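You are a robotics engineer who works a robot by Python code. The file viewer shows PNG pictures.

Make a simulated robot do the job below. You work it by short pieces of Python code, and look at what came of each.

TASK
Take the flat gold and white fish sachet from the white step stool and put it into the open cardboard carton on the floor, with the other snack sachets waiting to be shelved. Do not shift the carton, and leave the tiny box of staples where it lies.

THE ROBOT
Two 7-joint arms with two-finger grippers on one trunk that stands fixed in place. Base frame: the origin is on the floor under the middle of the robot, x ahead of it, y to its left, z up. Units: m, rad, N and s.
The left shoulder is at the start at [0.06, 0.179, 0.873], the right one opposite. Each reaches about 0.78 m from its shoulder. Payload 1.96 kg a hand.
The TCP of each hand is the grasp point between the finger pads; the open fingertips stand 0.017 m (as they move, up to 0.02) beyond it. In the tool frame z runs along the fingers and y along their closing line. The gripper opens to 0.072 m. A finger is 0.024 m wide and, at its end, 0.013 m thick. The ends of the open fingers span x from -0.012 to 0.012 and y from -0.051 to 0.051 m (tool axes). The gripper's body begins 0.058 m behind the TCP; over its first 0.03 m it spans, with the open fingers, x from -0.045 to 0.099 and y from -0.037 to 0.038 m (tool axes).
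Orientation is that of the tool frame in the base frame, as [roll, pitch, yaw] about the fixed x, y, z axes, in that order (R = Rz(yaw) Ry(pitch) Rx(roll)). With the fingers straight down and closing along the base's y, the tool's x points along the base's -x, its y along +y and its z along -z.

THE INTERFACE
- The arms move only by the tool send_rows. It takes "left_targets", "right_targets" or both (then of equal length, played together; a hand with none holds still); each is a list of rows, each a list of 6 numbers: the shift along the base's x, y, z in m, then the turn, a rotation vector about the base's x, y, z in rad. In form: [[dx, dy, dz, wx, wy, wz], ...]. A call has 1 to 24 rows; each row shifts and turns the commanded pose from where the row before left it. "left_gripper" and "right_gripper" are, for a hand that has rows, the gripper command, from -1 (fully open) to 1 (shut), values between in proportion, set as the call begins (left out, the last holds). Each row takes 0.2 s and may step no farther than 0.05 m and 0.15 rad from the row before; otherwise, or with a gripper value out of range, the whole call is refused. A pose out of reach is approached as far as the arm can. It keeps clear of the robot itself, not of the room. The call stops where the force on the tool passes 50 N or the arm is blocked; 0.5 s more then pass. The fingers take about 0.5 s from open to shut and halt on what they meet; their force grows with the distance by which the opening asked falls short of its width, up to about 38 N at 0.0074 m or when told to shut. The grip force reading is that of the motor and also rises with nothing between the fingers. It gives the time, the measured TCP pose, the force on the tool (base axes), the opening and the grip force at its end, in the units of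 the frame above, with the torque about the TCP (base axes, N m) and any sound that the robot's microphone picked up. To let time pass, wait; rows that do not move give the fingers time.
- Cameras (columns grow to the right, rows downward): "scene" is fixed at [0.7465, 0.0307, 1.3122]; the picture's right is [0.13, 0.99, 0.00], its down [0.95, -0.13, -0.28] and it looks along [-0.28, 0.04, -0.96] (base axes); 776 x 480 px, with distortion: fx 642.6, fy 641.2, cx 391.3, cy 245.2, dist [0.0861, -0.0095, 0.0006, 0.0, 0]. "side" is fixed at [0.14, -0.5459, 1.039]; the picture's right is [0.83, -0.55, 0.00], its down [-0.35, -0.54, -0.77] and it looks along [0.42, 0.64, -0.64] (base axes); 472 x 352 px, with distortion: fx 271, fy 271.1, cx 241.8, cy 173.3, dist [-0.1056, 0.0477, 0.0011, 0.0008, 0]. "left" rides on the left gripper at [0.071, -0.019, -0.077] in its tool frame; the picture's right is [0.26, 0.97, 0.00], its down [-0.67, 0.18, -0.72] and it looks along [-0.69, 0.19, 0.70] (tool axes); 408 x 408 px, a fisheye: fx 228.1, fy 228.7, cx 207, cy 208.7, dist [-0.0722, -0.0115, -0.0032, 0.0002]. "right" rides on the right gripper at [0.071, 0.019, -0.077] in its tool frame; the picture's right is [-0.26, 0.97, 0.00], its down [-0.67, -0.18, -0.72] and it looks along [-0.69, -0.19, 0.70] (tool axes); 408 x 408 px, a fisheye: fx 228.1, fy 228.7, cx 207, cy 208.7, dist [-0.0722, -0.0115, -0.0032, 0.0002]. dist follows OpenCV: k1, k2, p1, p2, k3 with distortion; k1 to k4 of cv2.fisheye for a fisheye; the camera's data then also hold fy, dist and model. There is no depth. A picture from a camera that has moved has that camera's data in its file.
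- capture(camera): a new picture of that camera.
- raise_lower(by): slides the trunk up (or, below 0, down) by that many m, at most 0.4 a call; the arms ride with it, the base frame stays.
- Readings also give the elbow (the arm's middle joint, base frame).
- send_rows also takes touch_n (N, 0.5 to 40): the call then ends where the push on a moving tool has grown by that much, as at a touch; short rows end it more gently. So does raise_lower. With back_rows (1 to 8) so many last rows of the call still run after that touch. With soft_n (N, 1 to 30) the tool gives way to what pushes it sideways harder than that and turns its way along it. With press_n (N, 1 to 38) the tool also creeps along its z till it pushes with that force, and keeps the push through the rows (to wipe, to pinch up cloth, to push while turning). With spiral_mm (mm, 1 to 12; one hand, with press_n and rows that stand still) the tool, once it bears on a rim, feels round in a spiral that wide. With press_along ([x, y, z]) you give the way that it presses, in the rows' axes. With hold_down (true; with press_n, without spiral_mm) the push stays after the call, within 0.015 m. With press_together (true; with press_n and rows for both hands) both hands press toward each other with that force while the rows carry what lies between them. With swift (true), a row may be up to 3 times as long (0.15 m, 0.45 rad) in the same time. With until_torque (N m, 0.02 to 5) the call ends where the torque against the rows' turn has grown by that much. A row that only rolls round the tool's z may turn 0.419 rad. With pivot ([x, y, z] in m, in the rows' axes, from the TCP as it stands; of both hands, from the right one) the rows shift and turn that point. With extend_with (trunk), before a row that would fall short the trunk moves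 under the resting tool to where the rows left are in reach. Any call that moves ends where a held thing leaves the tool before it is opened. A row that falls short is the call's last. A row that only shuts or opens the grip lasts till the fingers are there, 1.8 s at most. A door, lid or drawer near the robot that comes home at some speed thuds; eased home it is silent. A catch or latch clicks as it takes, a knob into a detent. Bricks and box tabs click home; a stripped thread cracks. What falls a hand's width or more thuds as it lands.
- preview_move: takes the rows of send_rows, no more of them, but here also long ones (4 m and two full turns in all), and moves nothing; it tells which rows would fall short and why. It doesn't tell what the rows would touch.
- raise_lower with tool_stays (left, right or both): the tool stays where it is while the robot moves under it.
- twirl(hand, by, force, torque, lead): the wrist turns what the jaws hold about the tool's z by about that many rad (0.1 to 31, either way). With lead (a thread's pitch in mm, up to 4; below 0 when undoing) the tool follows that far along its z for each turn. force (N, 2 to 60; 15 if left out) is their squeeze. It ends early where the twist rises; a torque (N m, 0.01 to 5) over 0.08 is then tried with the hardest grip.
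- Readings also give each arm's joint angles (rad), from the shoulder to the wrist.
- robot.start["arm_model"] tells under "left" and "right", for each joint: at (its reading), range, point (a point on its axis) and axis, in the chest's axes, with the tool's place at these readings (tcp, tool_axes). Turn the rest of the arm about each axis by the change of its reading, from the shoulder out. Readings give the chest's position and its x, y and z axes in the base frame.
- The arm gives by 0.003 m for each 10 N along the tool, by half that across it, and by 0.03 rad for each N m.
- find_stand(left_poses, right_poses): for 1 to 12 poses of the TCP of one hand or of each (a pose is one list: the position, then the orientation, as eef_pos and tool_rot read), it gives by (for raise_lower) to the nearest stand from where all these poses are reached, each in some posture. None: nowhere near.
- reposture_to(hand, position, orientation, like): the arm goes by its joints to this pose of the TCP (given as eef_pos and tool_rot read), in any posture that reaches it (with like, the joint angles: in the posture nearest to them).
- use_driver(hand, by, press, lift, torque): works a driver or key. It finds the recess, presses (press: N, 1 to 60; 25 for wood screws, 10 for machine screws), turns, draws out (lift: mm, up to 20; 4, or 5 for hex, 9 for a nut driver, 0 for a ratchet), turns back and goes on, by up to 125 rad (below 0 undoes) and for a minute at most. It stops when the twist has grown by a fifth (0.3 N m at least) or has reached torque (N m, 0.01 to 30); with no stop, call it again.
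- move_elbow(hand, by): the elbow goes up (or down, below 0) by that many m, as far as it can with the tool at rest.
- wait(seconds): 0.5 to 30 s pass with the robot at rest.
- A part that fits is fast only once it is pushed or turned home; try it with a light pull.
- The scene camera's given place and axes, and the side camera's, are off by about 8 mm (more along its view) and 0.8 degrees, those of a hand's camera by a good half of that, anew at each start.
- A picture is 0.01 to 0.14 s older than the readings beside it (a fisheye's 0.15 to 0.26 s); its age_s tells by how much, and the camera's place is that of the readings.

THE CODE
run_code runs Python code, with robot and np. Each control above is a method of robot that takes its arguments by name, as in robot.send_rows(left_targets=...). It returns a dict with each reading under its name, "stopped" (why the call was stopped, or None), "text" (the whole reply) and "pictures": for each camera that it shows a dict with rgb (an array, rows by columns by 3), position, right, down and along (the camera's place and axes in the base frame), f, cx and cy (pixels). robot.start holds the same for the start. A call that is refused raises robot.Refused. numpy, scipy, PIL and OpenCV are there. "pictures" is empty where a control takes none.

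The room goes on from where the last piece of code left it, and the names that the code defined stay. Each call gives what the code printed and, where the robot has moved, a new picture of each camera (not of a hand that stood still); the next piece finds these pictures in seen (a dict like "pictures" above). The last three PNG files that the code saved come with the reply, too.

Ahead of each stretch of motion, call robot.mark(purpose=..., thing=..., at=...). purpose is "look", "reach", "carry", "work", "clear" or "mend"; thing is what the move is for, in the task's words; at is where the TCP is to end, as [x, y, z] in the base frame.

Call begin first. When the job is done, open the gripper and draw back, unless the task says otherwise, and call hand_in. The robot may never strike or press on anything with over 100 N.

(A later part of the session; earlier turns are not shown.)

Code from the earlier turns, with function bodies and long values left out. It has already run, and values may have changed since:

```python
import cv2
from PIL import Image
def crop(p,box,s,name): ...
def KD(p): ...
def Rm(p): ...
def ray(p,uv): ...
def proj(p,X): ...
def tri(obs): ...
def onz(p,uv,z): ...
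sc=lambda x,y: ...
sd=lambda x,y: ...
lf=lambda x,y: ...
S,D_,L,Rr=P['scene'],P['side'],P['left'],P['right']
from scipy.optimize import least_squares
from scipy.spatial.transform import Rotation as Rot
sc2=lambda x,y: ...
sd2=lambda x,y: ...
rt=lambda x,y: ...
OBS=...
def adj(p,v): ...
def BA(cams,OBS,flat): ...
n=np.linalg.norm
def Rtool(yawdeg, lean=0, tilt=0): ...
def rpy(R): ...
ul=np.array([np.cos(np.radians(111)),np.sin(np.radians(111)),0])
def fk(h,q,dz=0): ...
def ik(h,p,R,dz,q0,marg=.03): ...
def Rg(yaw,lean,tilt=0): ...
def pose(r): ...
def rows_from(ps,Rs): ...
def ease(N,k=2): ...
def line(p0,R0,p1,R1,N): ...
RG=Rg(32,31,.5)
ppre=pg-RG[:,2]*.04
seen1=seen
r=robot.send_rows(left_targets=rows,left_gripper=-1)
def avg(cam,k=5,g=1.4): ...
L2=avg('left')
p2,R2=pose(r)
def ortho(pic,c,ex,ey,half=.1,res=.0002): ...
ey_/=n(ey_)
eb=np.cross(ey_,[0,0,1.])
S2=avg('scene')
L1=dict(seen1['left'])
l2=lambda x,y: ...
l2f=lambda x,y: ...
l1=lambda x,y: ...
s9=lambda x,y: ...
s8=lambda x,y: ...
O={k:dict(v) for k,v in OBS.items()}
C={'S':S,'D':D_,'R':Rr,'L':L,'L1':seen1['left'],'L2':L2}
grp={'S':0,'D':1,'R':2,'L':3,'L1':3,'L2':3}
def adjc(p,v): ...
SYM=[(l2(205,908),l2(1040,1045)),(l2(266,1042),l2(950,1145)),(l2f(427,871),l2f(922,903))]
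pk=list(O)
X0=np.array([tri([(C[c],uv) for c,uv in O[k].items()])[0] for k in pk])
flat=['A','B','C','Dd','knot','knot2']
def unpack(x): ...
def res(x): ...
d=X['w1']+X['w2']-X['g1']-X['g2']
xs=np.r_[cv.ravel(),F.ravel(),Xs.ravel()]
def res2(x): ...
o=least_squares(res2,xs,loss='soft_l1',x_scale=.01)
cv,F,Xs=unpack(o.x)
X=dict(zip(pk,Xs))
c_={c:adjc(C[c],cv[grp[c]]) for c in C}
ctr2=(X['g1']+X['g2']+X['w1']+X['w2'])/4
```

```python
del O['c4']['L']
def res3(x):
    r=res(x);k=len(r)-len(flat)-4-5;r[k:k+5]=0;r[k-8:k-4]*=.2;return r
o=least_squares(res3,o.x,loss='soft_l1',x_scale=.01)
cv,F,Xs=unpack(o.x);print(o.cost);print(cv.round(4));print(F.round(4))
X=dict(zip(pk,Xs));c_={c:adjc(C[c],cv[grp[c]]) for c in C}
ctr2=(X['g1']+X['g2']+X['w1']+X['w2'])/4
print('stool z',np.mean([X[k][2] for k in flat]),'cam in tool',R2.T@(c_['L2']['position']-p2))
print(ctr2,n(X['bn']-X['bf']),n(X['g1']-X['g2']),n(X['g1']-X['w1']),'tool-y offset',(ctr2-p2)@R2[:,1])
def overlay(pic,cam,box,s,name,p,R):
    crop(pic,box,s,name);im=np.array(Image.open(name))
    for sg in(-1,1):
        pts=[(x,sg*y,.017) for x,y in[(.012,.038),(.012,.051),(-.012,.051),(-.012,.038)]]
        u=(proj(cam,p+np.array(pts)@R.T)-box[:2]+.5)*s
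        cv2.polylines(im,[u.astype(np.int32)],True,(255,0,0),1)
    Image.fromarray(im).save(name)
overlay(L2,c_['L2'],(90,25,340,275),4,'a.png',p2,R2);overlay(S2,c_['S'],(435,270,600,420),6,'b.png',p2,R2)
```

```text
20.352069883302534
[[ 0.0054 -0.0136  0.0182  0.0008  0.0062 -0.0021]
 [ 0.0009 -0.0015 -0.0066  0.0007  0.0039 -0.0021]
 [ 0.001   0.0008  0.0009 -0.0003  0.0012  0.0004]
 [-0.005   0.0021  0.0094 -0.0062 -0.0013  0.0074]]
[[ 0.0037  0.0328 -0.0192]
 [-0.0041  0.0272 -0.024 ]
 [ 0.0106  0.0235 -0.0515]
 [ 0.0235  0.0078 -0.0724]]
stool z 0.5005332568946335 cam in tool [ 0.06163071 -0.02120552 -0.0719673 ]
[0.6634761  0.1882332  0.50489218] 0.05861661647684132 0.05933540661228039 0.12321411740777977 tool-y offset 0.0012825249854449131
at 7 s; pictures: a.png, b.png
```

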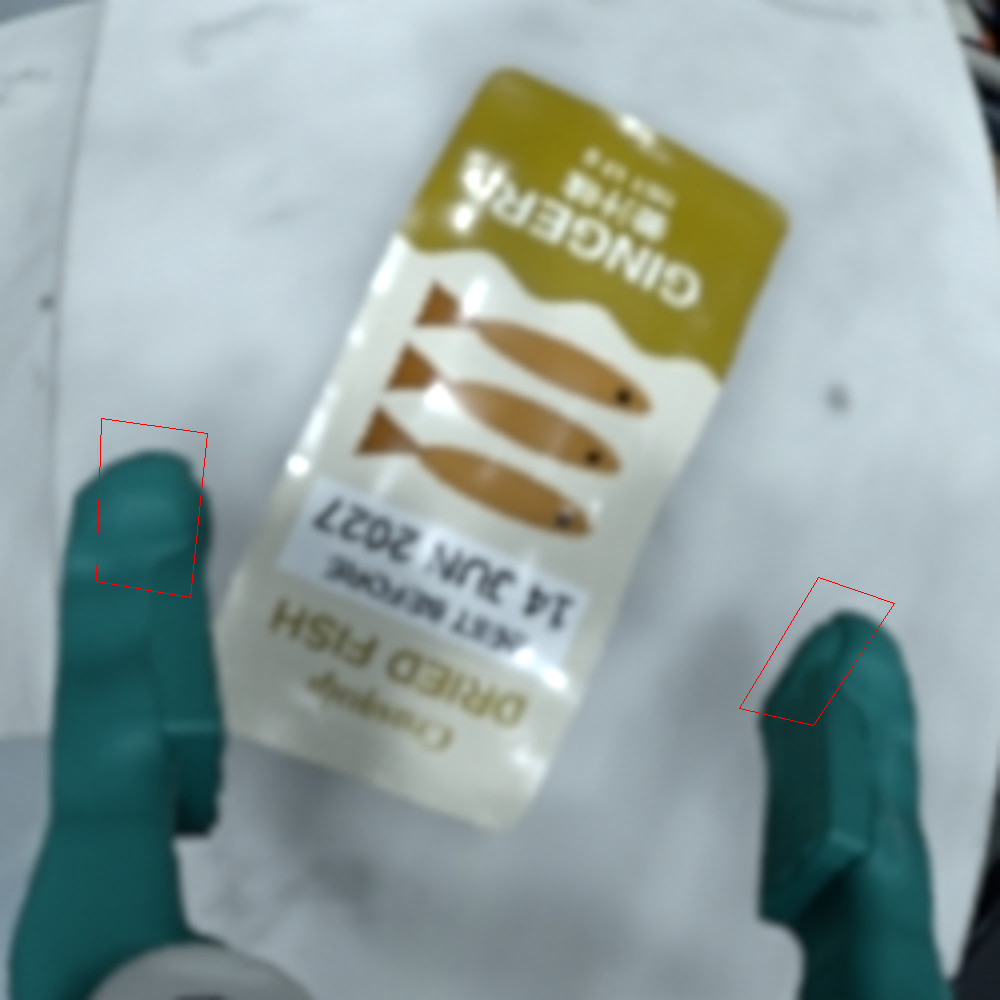

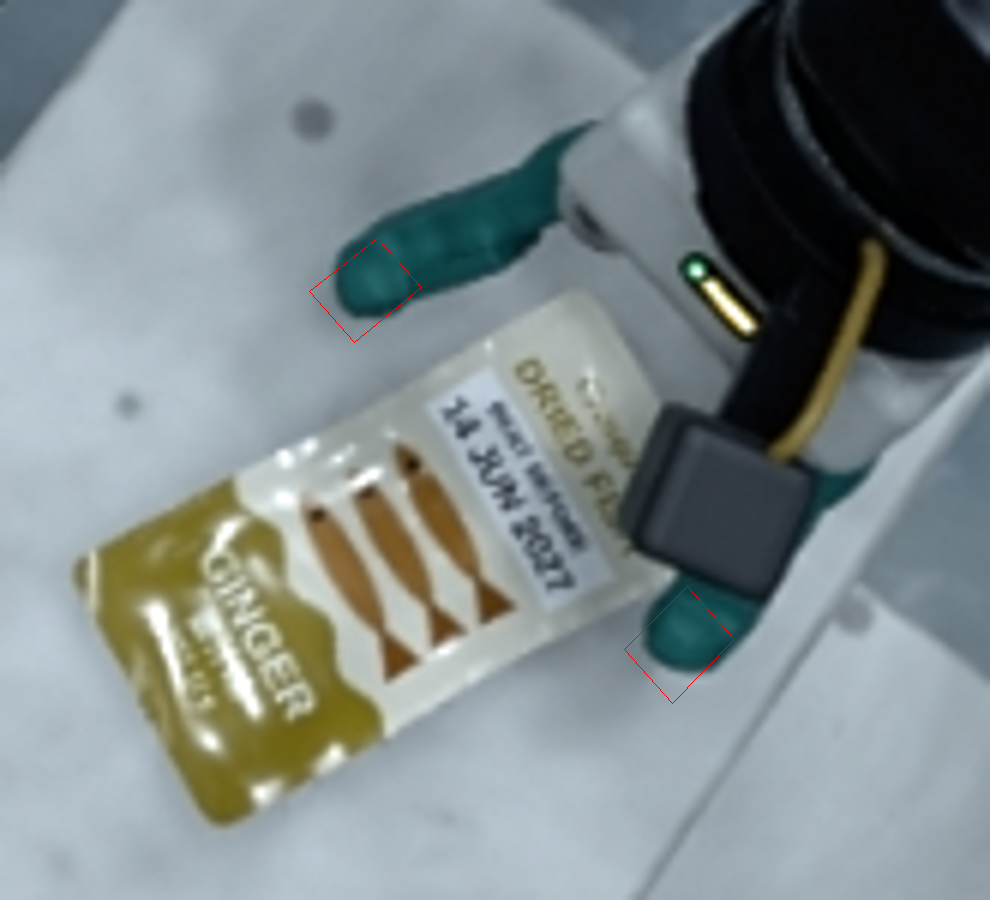

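```python
RG2=Rg(29.5,31.5,0)
xy=ctr2[:2]+ul[:2]*.002
pa=np.r_[xy,.527]
ps,Rs=line(p2,R2,pa,RG2,7)
rows=rows_from(ps,Rs)+[[0,0,-.002,0,0,0]]*2+[[0,0,-.0012,0,0,0]]*9
print(robot.preview_move(left_targets=rows)['text'])
robot.mark(purpose='reach',thing='gold and white fish sachet',at=[float(xy[0]),float(xy[1]),.518])
r=robot.send_rows(left_targets=rows,touch_n=3);print(r['text'])
p,R=pose(r);print(p-pa,R[:,1])
```

```text
every row is in reach
time: 10.8
left_eef_pos: [0.6622, 0.1894, 0.5195]
left_tool_rot: [-3.138, -0.547, -1.051]
left_wrist_force: [-0.3, -0.8, 0.6]
left_torque: [-0.05, 0.02, 0.03]
left_grip_width: 0.0717
left_gripper_force: 0.1
left_joint angles: [0.262, 1.309, 0.22, 0.777, 0.389, 0.925, 1.655]
left_elbow: [0.3252, 0.2406, 0.801]
right_eef_pos: [0.5325, -0.1668, 0.6073]
right_tool_rot: [3.14, -0.001, 3.139]
right_wrist_force: [0.6, 0.9, 0.1]
right_torque: [0.0, 0.02, -0.03]
right_grip_width: 0.0722
right_gripper_force: 0.1
right_joint angles: [-0.094, 0.684, -0.093, 1.508, 0.072, 0.951, -0.019]
right_elbow: [0.2569, -0.1628, 0.9493]
left joints allow a turn about the tool's z of: [4.887, -1.396]
trunk travel left (down, up): [-0.308, 0.682]
chest position: [0.0025, -0.0002, 0.7629]
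chest axes: [[1.0, 0.0, -0.0028], [0.0, 1.0, -0.0003], [0.0028, 0.0003, 1.0]]
stopped in row 16 (left hand): the force on the tool changed by as much as was asked; the commanded pose now lies on the row's line, as far along as the tool got
[-0.00055937 -0.00070037 -0.0075    ] [-0.86698661 -0.498322   -0.00306844]
at 11 s; pictures: scene, left, side
```

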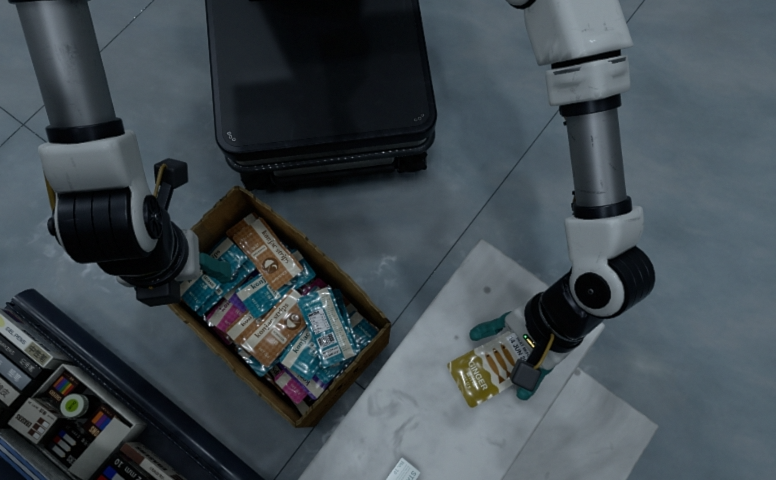

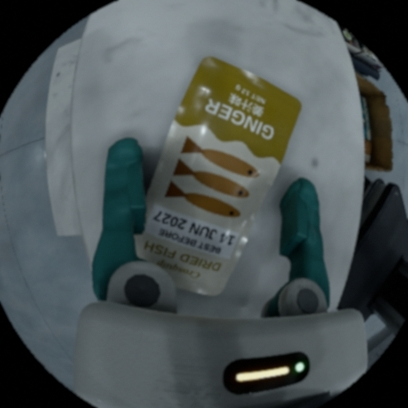

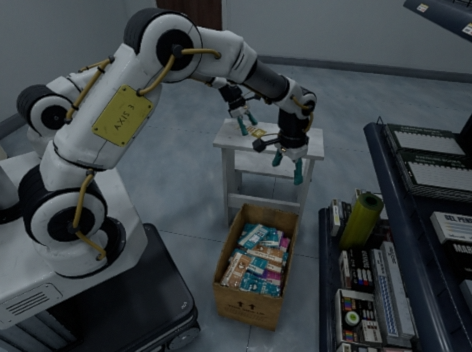

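```python
L3=avg('left');crop(L3,(90,40,340,310),4,'a.png')
robot.mark(purpose='reach',thing='gold and white fish sachet',at=[float(p[0]),float(p[1]),float(p[2])+.0004])
r=robot.send_rows(left_targets=[[0,0,0,0,0,0],[0,0,.0004,0,0,0],[0]*6,[0]*6],left_gripper=1-2*.052/.072);print(r['text'])
L4=avg('left');crop(L4,(90,40,340,310),4,'b.png')
```

```text
time: 12.2
left_eef_pos: [0.6635, 0.1913, 0.5198]
left_tool_rot: [-3.141, -0.547, -1.049]
left_wrist_force: [0.3, 0.8, 2.6]
left_mean force: [-0.66, 0.9, 3.29]
left_torque: [-0.01, 0.04, -0.02]
left_grip_width: 0.0521
left_gripper_force: 0.1
left_joint angles: [0.26, 1.309, 0.218, 0.77, 0.387, 0.932, 1.658]
left_elbow: [0.3252, 0.2406, 0.801]
right_eef_pos: [0.5326, -0.1667, 0.6073]
right_tool_rot: [3.14, -0.001, 3.139]
right_wrist_force: [-0.2, 0.4, -0.2]
right_mean force: [-0.15, -0.29, 0.21]
right_torque: [0.01, 0.01, 0.0]
right_grip_width: 0.0722
right_gripper_force: 0.1
right_joint angles: [-0.094, 0.686, -0.093, 1.506, 0.072, 0.953, -0.019]
right_elbow: [0.2569, -0.1628, 0.9493]
left joints allow a turn about the tool's z of: [4.887, -1.396]
trunk travel left (down, up): [-0.308, 0.682]
chest position: [0.0024, -0.0002, 0.7629]
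chest axes: [[1.0, 0.0001, -0.0026], [-0.0001, 1.0, -0.0003], [0.0026, 0.0003, 1.0]]
at 12 s; pictures: scene, left, side, a.png, b.png
```

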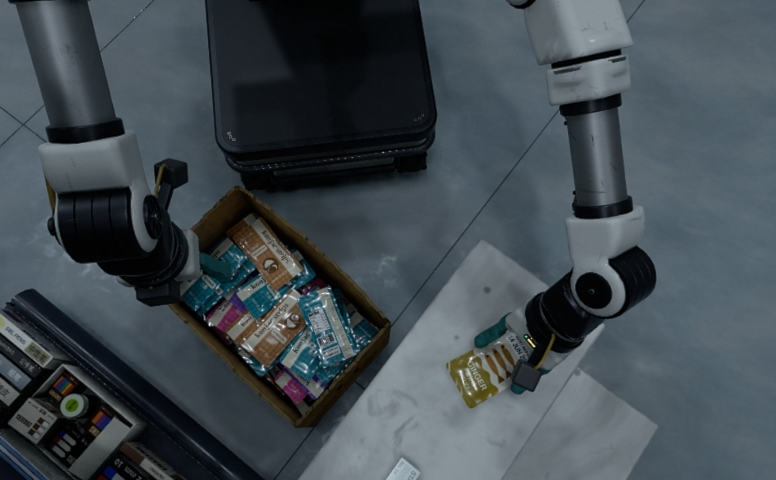

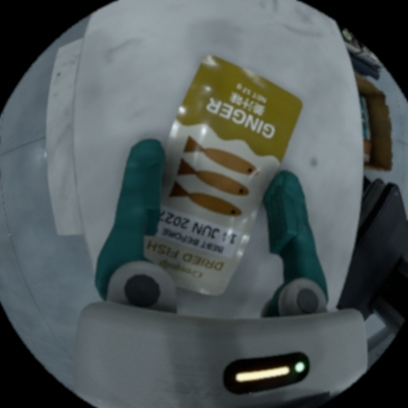

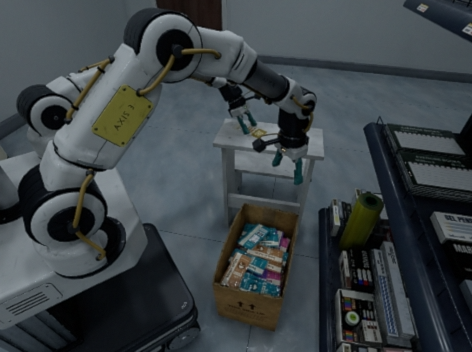

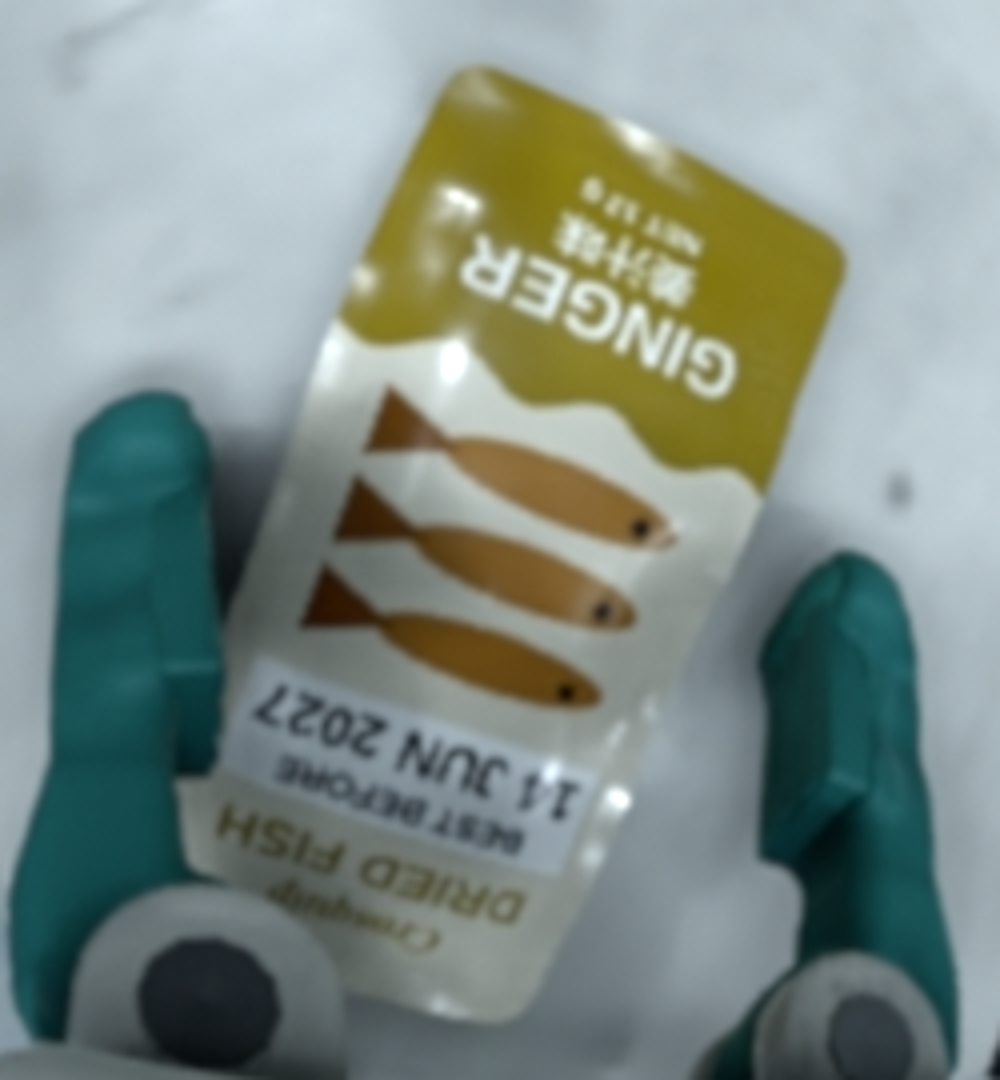

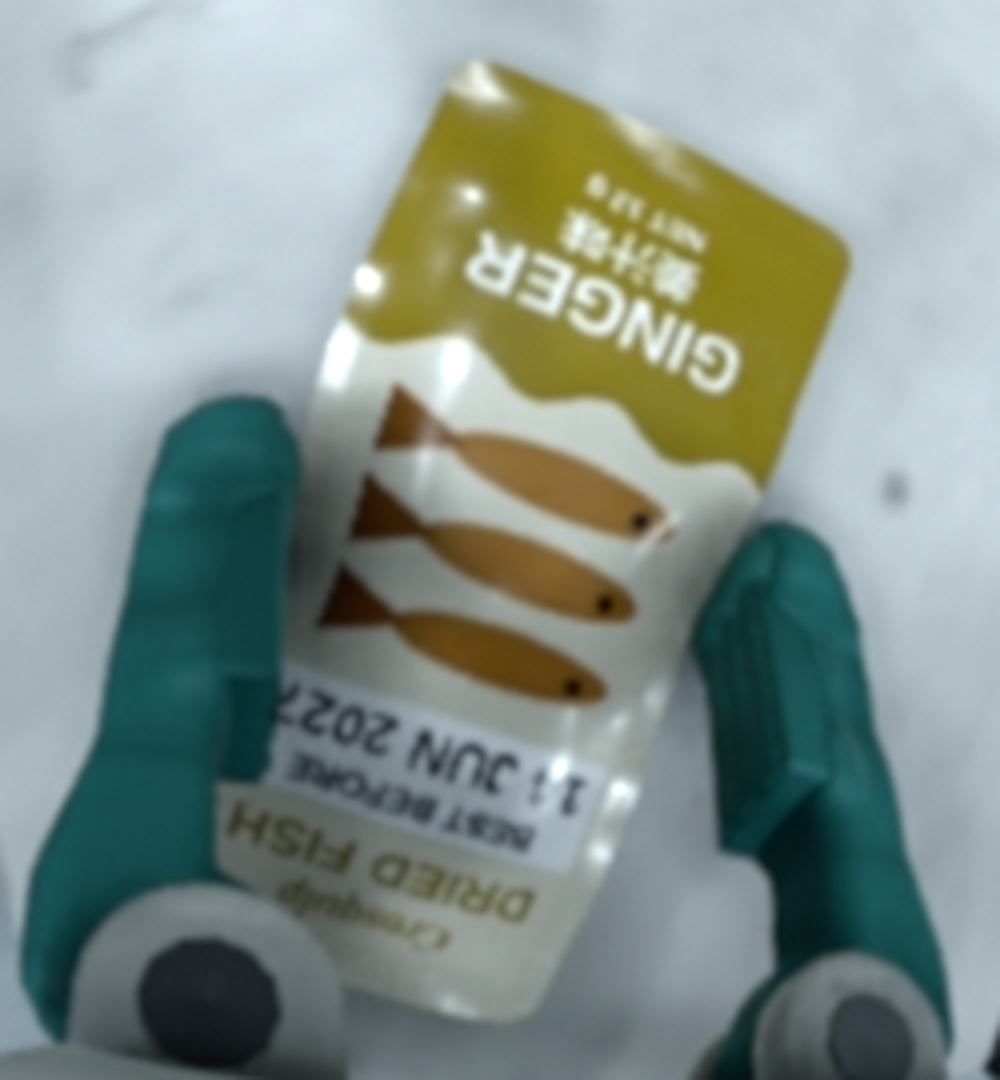

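```python
r=robot.send_rows(left_targets=[[0,0,0,0,0,0],[0,0,.0004,0,0,0],[0]*6,[0]*6],left_gripper=1-2*.036/.072);print(r['text'])
L4=avg('left');crop(L4,(90,40,340,310),4,'a.png')
crop(avg('scene'),(435,290,580,420),7,'b.png');crop(avg('side'),(210,90,290,160),12,'c.png')
```

```text
time: 14.1
left_eef_pos: [0.6635, 0.1915, 0.5202]
left_tool_rot: [-3.141, -0.546, -1.053]
left_wrist_force: [0.0, 0.2, 2.4]
left_mean force: [0.59, 0.3, 2.93]
left_torque: [-0.02, 0.01, -0.02]
left_grip_width: 0.0345
left_gripper_force: 0.7
left_joint angles: [0.26, 1.311, 0.218, 0.763, 0.386, 0.939, 1.656]
left_elbow: [0.3252, 0.2406, 0.801]
right_eef_pos: [0.5325, -0.1668, 0.6074]
right_tool_rot: [3.14, -0.001, 3.139]
right_wrist_force: [0.2, 0.1, -0.9]
right_mean force: [-0.31, 0.14, -0.18]
right_torque: [-0.01, 0.03, 0.02]
right_grip_width: 0.0722
right_gripper_force: 0.0
right_joint angles: [-0.094, 0.686, -0.093, 1.506, 0.072, 0.953, -0.019]
right_elbow: [0.2569, -0.1628, 0.9493]
left joints allow a turn about the tool's z of: [4.887, -1.396]
trunk travel left (down, up): [-0.308, 0.682]
chest position: [0.0023, -0.0002, 0.7629]
chest axes: [[1.0, 0.0, -0.0025], [0.0, 1.0, -0.0003], [0.0025, 0.0003, 1.0]]
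at 14 s; pictures: scene, left, side, a.png, b.png, c.png
```

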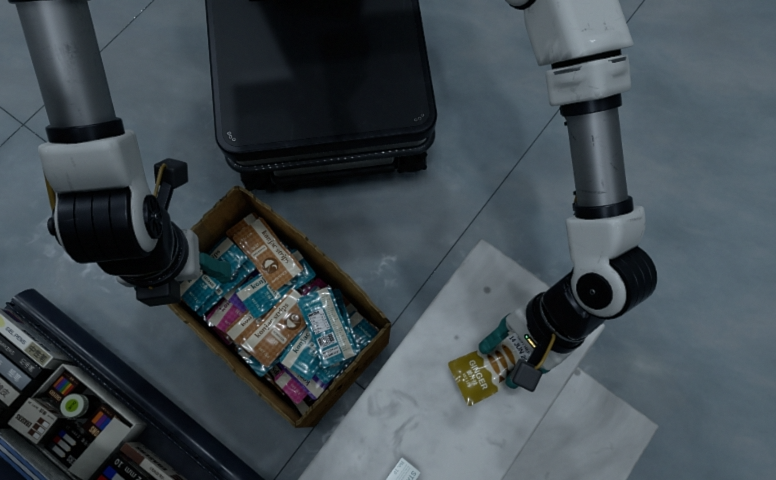

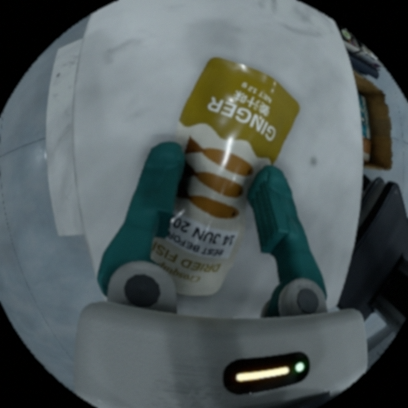

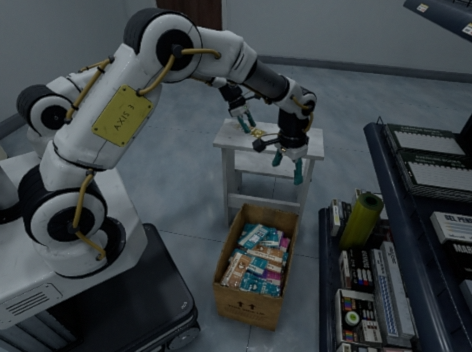

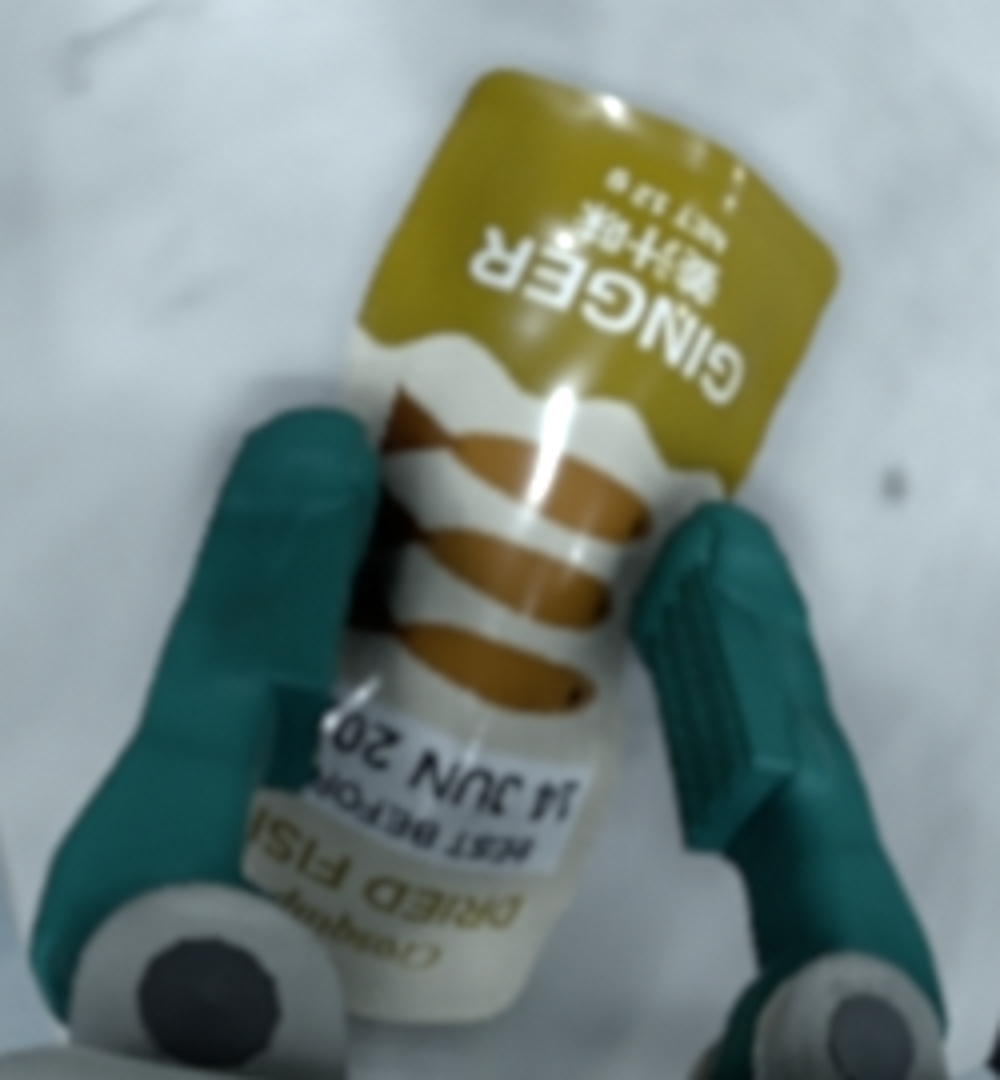

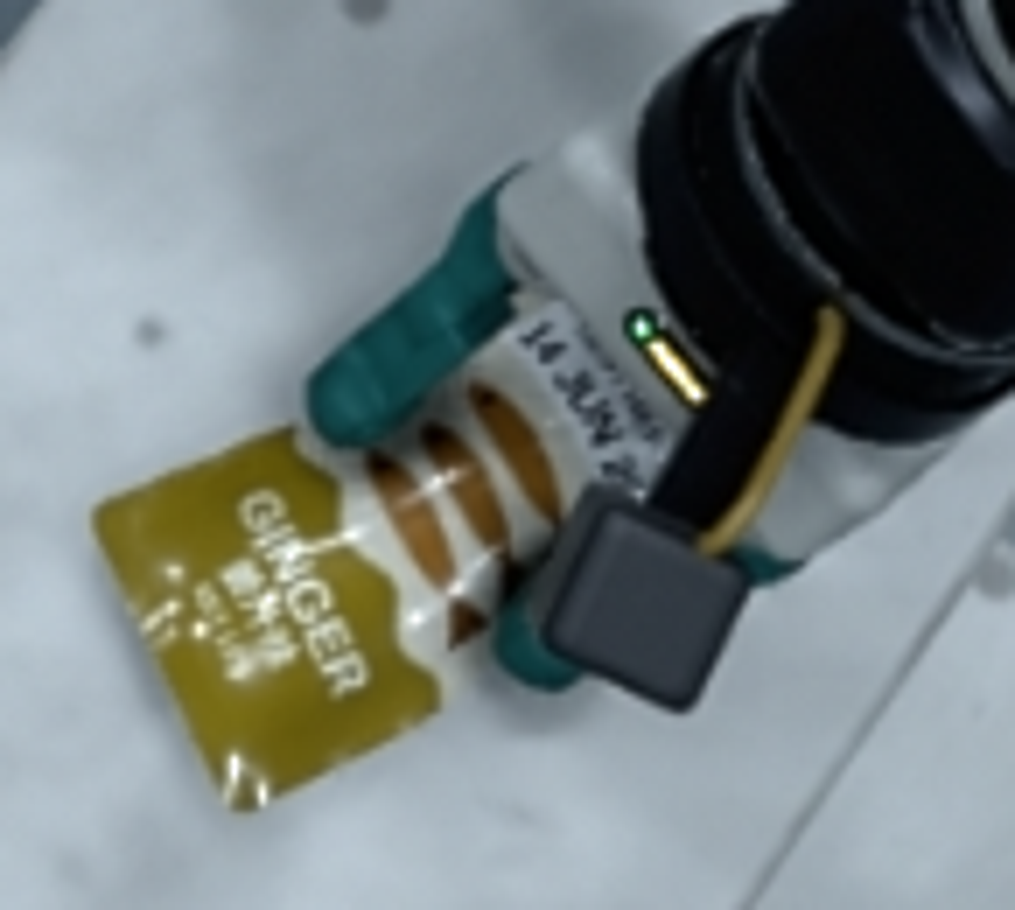

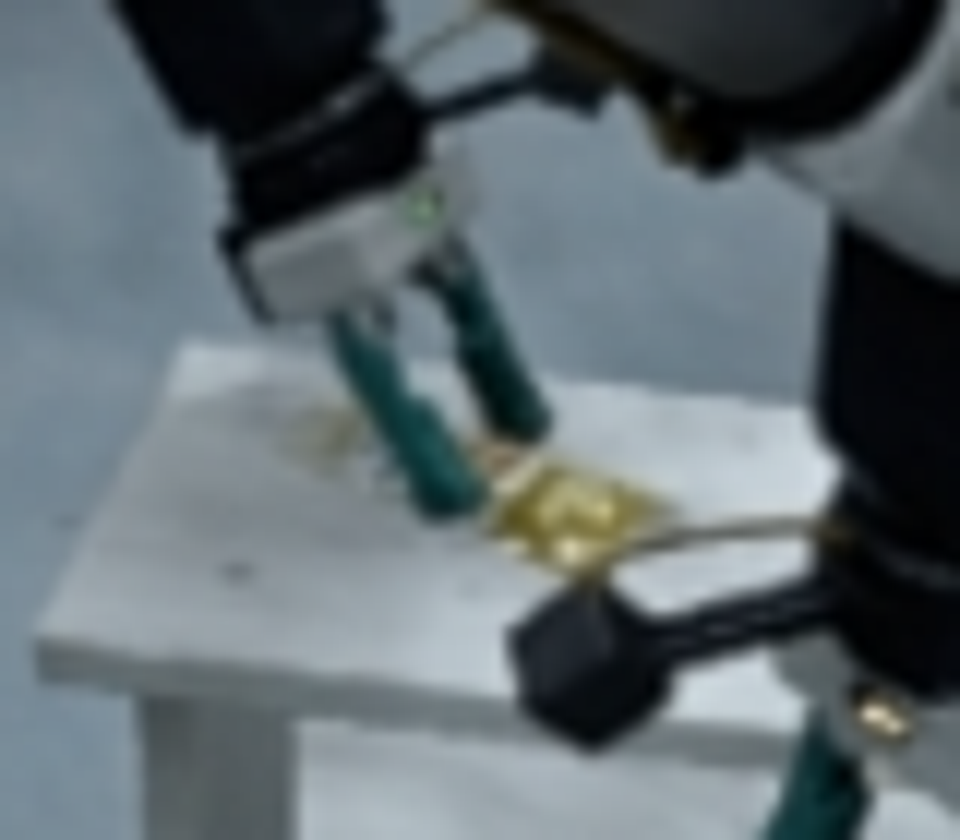

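```python
r=robot.send_rows(left_targets=[[0]*6]*3,left_gripper=1-2*.013/.072);print(r['text'])
L4=avg('left');crop(L4,(90,40,340,310),4,'a.png')
crop(avg('scene'),(435,290,580,420),7,'b.png')
```

```text
time: 15.8
left_eef_pos: [0.6628, 0.1894, 0.5188]
left_tool_rot: [-3.141, -0.546, -1.055]
left_wrist_force: [-0.2, -0.4, 0.6]
left_mean force: [-0.24, 0.2, 1.33]
left_torque: [0.0, 0.03, -0.02]
left_grip_width: 0.0113
left_gripper_force: 0.3
left_joint angles: [0.26, 1.312, 0.22, 0.763, 0.387, 0.937, 1.655]
left_elbow: [0.3226, 0.2414, 0.7984]
right_eef_pos: [0.5326, -0.1668, 0.6073]
right_tool_rot: [3.14, -0.001, 3.139]
right_wrist_force: [0.0, -0.3, -0.3]
right_mean force: [0.1, -0.06, 0.02]
right_torque: [0.02, -0.03, -0.01]
right_grip_width: 0.0722
right_gripper_force: 0.1
right_joint angles: [-0.094, 0.684, -0.093, 1.508, 0.072, 0.951, -0.019]
right_elbow: [0.2569, -0.1628, 0.9493]
left joints allow a turn about the tool's z of: [4.887, -1.396]
trunk travel left (down, up): [-0.308, 0.682]
chest position: [0.0031, -0.0003, 0.7629]
chest axes: [[1.0, 0.0, -0.0028], [0.0, 1.0, -0.0003], [0.0028, 0.0003, 1.0]]
at 16 s; pictures: scene, left, side, a.png, b.png
```

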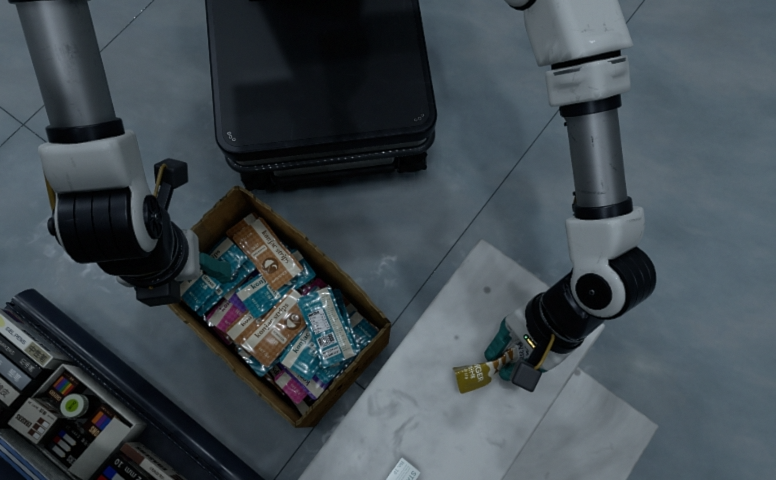

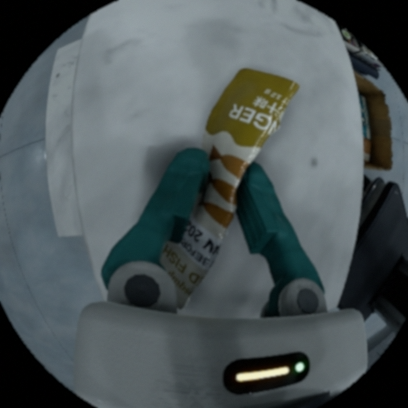

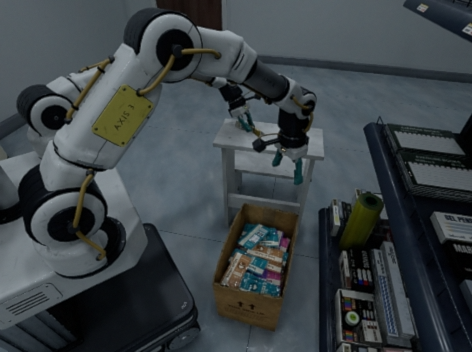

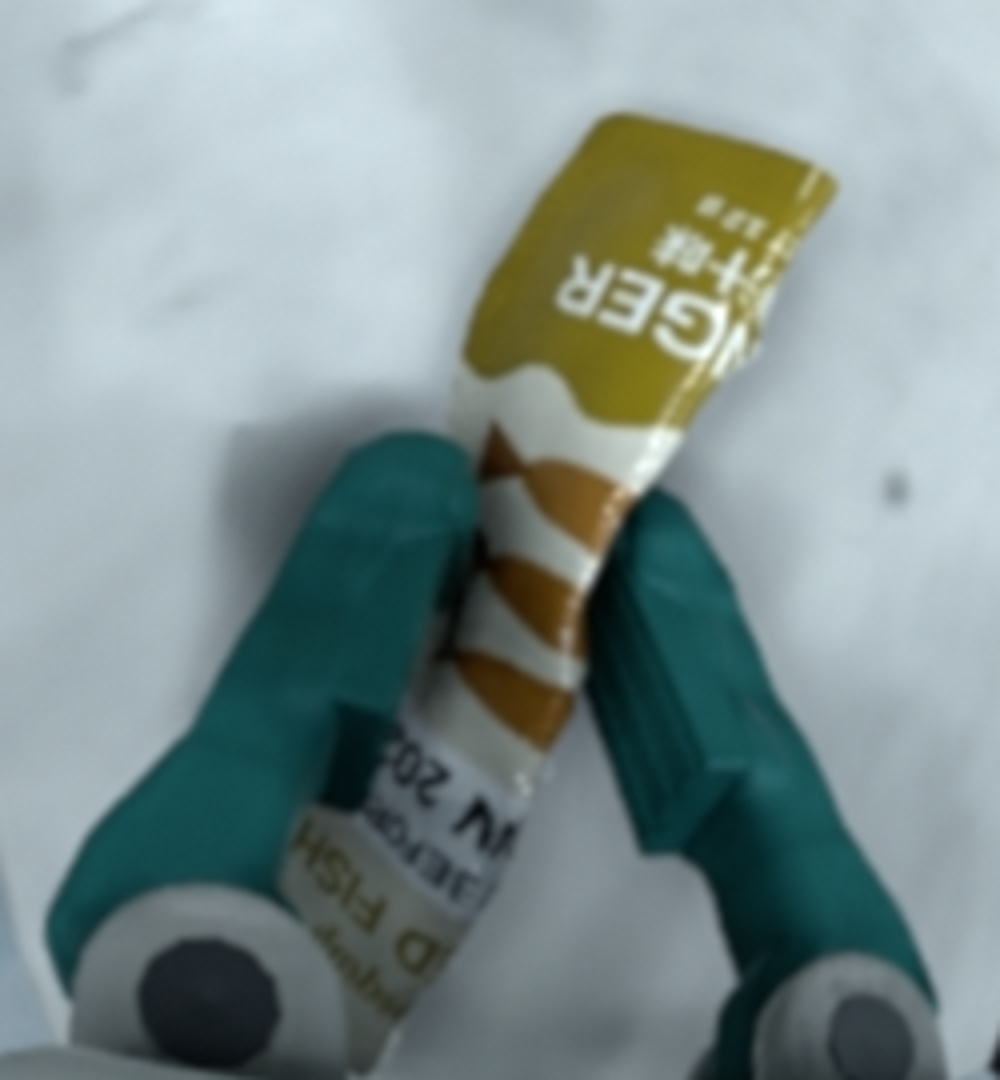

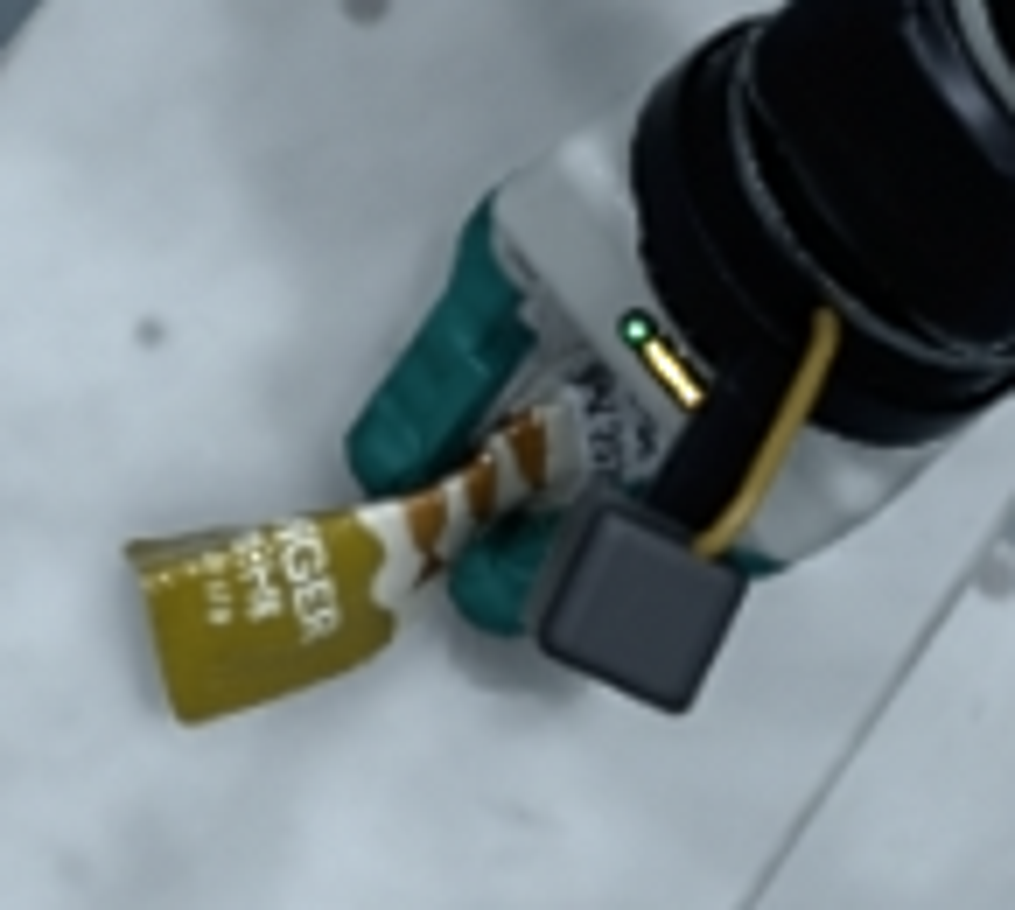

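```python
r=robot.send_rows(left_targets=[[0]*6]*2,left_gripper=1);print(r['left_grip_width'],r['left_gripper_force'],r['left_wrist_force'],r['stopped'])
p,R=pose(r)
if r['left_gripper_force']>3:
    pl=p+np.array([-.022,-.008,.05])
    robot.mark(purpose='carry',thing='gold and white fish sachet',at=list(map(float,pl)))
    r=robot.send_rows(left_targets=[[-.001,0,.005,0,0,0],[-.002,0,.012,0,0,0],[-.005,-.002,.015,0,0,0],[-.007,-.003,.012,0,0,0],[-.007,-.003,.006,0,0,0]]);print(r['text'])
crop(avg('side'),(200,80,300,170),10,'c.png')
```

```text
0.0015 16.8 [-0.6, 1.0, 0.4] None
time: 23.0
left_eef_pos: [0.6407, 0.1818, 0.5678]
left_tool_rot: [-3.141, -0.546, -1.053]
left_wrist_force: [0.3, 0.8, -0.7]
left_torque: [0.02, -0.03, -0.01]
left_grip_width: 0.0014
left_gripper_force: 15.5
left_joint angles: [0.291, 1.073, 0.236, 1.059, 0.407, 0.878, 1.651]
left_elbow: [0.3024, 0.2425, 0.8618]
right_eef_pos: [0.5326, -0.1668, 0.6072]
right_tool_rot: [3.14, -0.001, 3.139]
right_wrist_force: [0.7, -1.2, 0.4]
right_torque: [0.0, 0.0, 0.07]
right_grip_width: 0.0722
right_gripper_force: 0.0
right_joint angles: [-0.094, 0.686, -0.093, 1.506, 0.072, 0.953, -0.019]
right_elbow: [0.2569, -0.1628, 0.9493]
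left joints allow a turn about the tool's z of: [5.061, -1.396]
trunk travel left (down, up): [-0.308, 0.682]
chest position: [0.0031, -0.0003, 0.7629]
chest axes: [[1.0, 0.0, -0.0028], [0.0, 1.0, -0.0003], [0.0028, 0.0003, 1.0]]
at 24 s; pictures: scene, left, side, c.png
```

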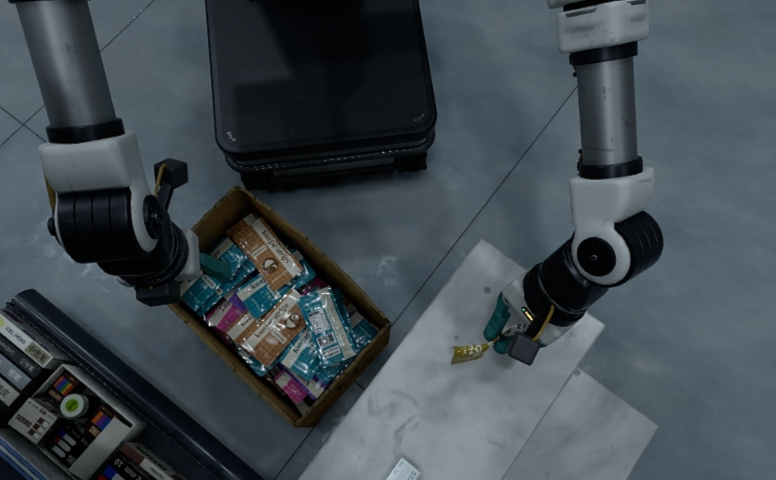

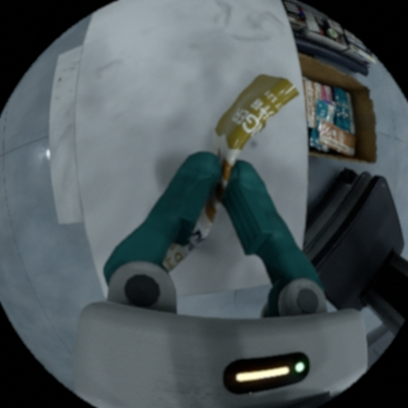

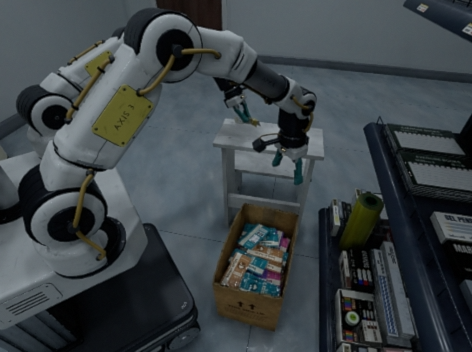

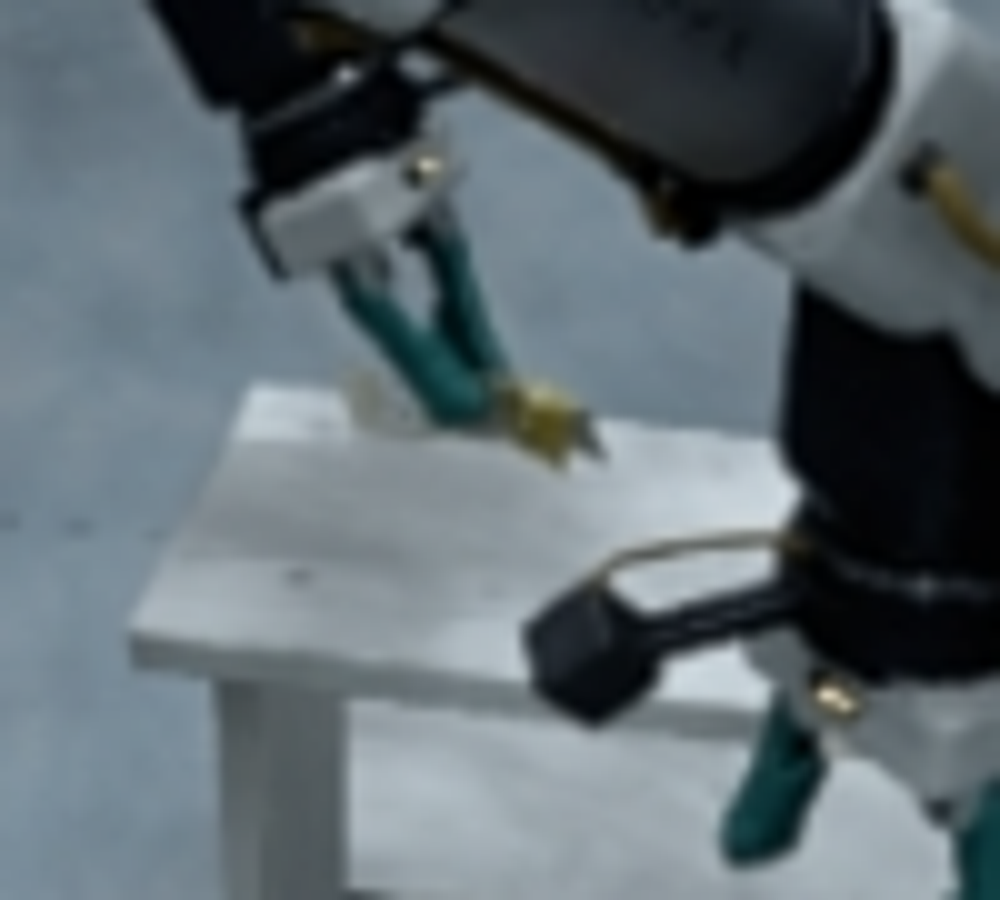

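```python
from scipy.interpolate import CubicSpline
p,R=pose(r)
cm=(X['c1']+X['c2']+X['c3']+X['c4'])/4;print(cm,[X[k].round(3) for k in('c1','c2','c3','c4','logo1','logo2','logo3','qr')])
RP=Rg(40,28,0);pc=np.array([cm[0],cm[1]-.010,.305])
W=np.array([p,[.54,.105,.572],[.462,.03,.525],[.452,-.035,.43],[.483,-.112,.355],pc])
t=np.r_[0,np.cumsum(n(np.diff(W,axis=0),axis=1))];cs=CubicSpline(t/t[-1],W,bc_type='natural')
s=ease(20,3);ps=list(cs(s));w=Rot.from_matrix(RP@R.T).as_rotvec();Rs=[Rot.from_rotvec(w*a).as_matrix()@R for a in s]
rows=rows_from(ps,Rs);print(t[-1],n(np.array(rows)[:,:3],axis=1).max())
def boxpts(x,y,z): return np.array([[a,b,c] for a in np.linspace(*x,4) for b in np.linspace(*y,4) for c in np.linspace(*z,4)])
def hand(sg,op): return np.r_[boxpts((-.012,.012),(-op,op),(-.058,.02)),boxpts((-.047,.04),(-.04,.04),(-.12,-.058)),boxpts((.04,.1),(sg*.019-.02,sg*.019+.02),(-.12,-.06)),boxpts((-.05,.05),(-.05,.05),(-.23,-.12))]
RH=np.array(r['right_eef_pos'])+hand(1,.051)@Rot.from_euler('xyz',r['right_tool_rot']).as_matrix().T
ST=np.array([X['A']+a*(X['B']-X['A'])+b*(X['Dd']-X['A'])-[0,0,h] for a in np.linspace(0,1,10) for b in np.linspace(0,1,25) for h in np.linspace(0,.5,20)])
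RIM=np.array([X[a]+u*(X[b]-X[a]) for a,b in[('c1','c2'),('c2','c3'),('c3','c4'),('c4','c1')] for u in np.linspace(0,1,40)])
from scipy.spatial.distance import cdist
SA=boxpts((-.035,.035),(-.065,.065),(-.03,.01))@R
for a,b in list(zip(ps,Rs))[::2]+[(pc-[0,0,.085],RP)]:
    H=a+hand(-1,.03)@b.T;Q=a+SA@b.T
    print(a.round(3),[round(cdist(H,o_).min(),3) for o_ in(RH,ST,RIM)],[round(cdist(Q,o_).min(),3) for o_ in(ST,RIM)])
print(robot.preview_move(left_targets=rows)['text'])
```

```text
[ 0.49727035 -0.12764273  0.26600432] [array([ 0.293, -0.162,  0.269]), array([ 0.439, -0.315,  0.268]), array([ 0.698, -0.099,  0.263]), array([0.559, 0.066, 0.264]), array([ 0.421, -0.127,  0.203]), array([ 0.521, -0.099,  0.189]), array([ 0.41 , -0.211,  0.199]), array([ 0.561, -0.045,  0.19 ])]
0.5300767591322073 0.032381156893541485
[0.641 0.182 0.568] [np.float64(0.271), np.float64(0.044), np.float64(0.303)] [np.float64(0.038), np.float64(0.282)]
[0.622 0.168 0.57 ] [np.float64(0.252), np.float64(0.047), np.float64(0.298)] [np.float64(0.04), np.float64(0.28)]
[0.579 0.135 0.574] [np.float64(0.212), np.float64(0.051), np.float64(0.292)] [np.float64(0.044), np.float64(0.28)]
[0.529 0.096 0.57 ] [np.float64(0.165), np.float64(0.051), np.float64(0.285)] [np.float64(0.04), np.float64(0.274)]
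[0.484 0.056 0.549] [np.float64(0.125), np.float64(0.085), np.float64(0.264)] [np.float64(0.046), np.float64(0.253)]
[0.455 0.019 0.51 ] [np.float64(0.093), np.float64(0.112), np.float64(0.223)] [np.float64(0.089), np.float64(0.212)]
[ 0.448 -0.015  0.457] [np.float64(0.072), np.float64(0.126), np.float64(0.168)] [np.float64(0.118), np.float64(0.16)]
[ 0.459 -0.056  0.409] [np.float64(0.061), np.float64(0.143), np.float64(0.122)] [np.float64(0.139), np.float64(0.114)]
[ 0.477 -0.1    0.369] [np.float64(0.065), np.float64(0.161), np.float64(0.106)] [np.float64(0.158), np.float64(0.077)]
[ 0.492 -0.128  0.326] [np.float64(0.082), np.float64(0.171), np.float64(0.094)] [np.float64(0.168), np.float64(0.044)]
[ 0.497 -0.138  0.305] [np.float64(0.085), np.float64(0.175), np.float64(0.081)] [np.float64(0.171), np.float64(0.027)]
[ 0.497 -0.138  0.22 ] [np.float64(0.155), np.float64(0.174), np.float64(0.032)] [np.float64(0.171), np.float64(0.047)]
every row is in reach
at 24 s; pictures: scene, side
```

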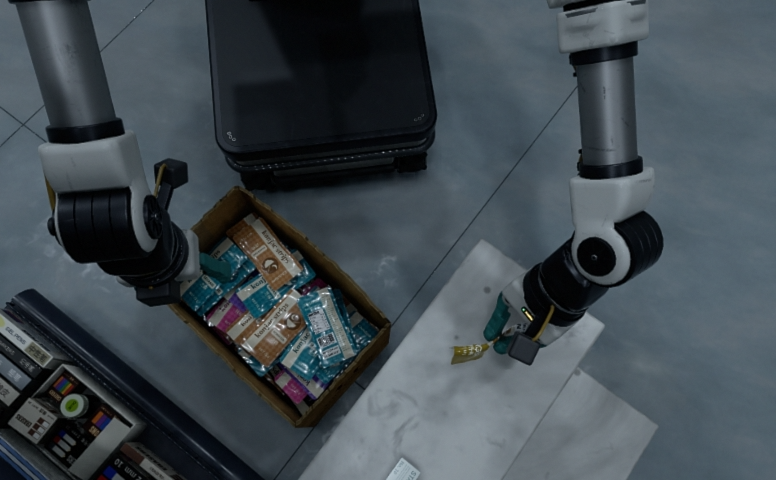

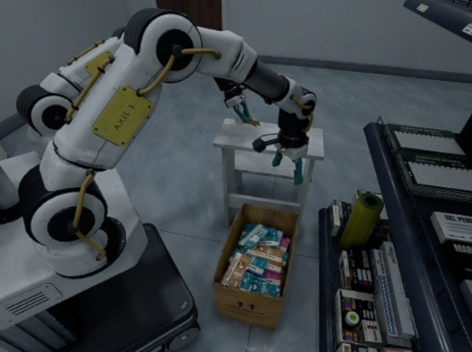

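```python
robot.mark(purpose='carry',thing='gold and white fish sachet',at=list(map(float,pc)))
r=robot.send_rows(left_targets=rows);print(r['text'])
D5=avg('side',g=1.7);crop(D5,(180,160,330,340),6,'a.png')
L5=avg('left');crop(L5,(0,0,408,408),3,'b.png')
S5=avg('scene');crop(S5,(130,170,410,440),4,'c.png')
```

```text
time: 28.1
left_eef_pos: [0.4965, -0.138, 0.3063]
left_tool_rot: [3.141, -0.489, -0.879]
left_wrist_force: [-0.1, -0.2, -0.3]
left_torque: [0.01, 0.0, 0.03]
left_grip_width: 0.0014
left_gripper_force: 17.2
left_joint angles: [-0.527, 1.567, 0.084, 1.065, 1.065, 0.099, 1.73]
left_elbow: [0.2916, 0.0387, 0.73]
right_eef_pos: [0.5325, -0.1674, 0.6071]
right_tool_rot: [3.14, -0.001, 3.139]
right_wrist_force: [0.1, 0.5, -0.5]
right_torque: [0.02, 0.03, -0.02]
right_grip_width: 0.0722
right_gripper_force: 0.0
right_joint angles: [-0.094, 0.686, -0.093, 1.506, 0.072, 0.953, -0.019]
right_elbow: [0.2569, -0.1628, 0.9493]
left joints allow a turn about the tool's z of: [6.283, -1.396]
trunk travel left (down, up): [-0.308, 0.682]
chest position: [0.0014, 0.0006, 0.7614]
chest axes: [[1.0, 0.0, -0.0025], [0.0, 1.0, 0.0008], [0.0025, -0.0008, 1.0]]
at 28 s; pictures: scene, left, side, a.png, b.png, c.png
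```

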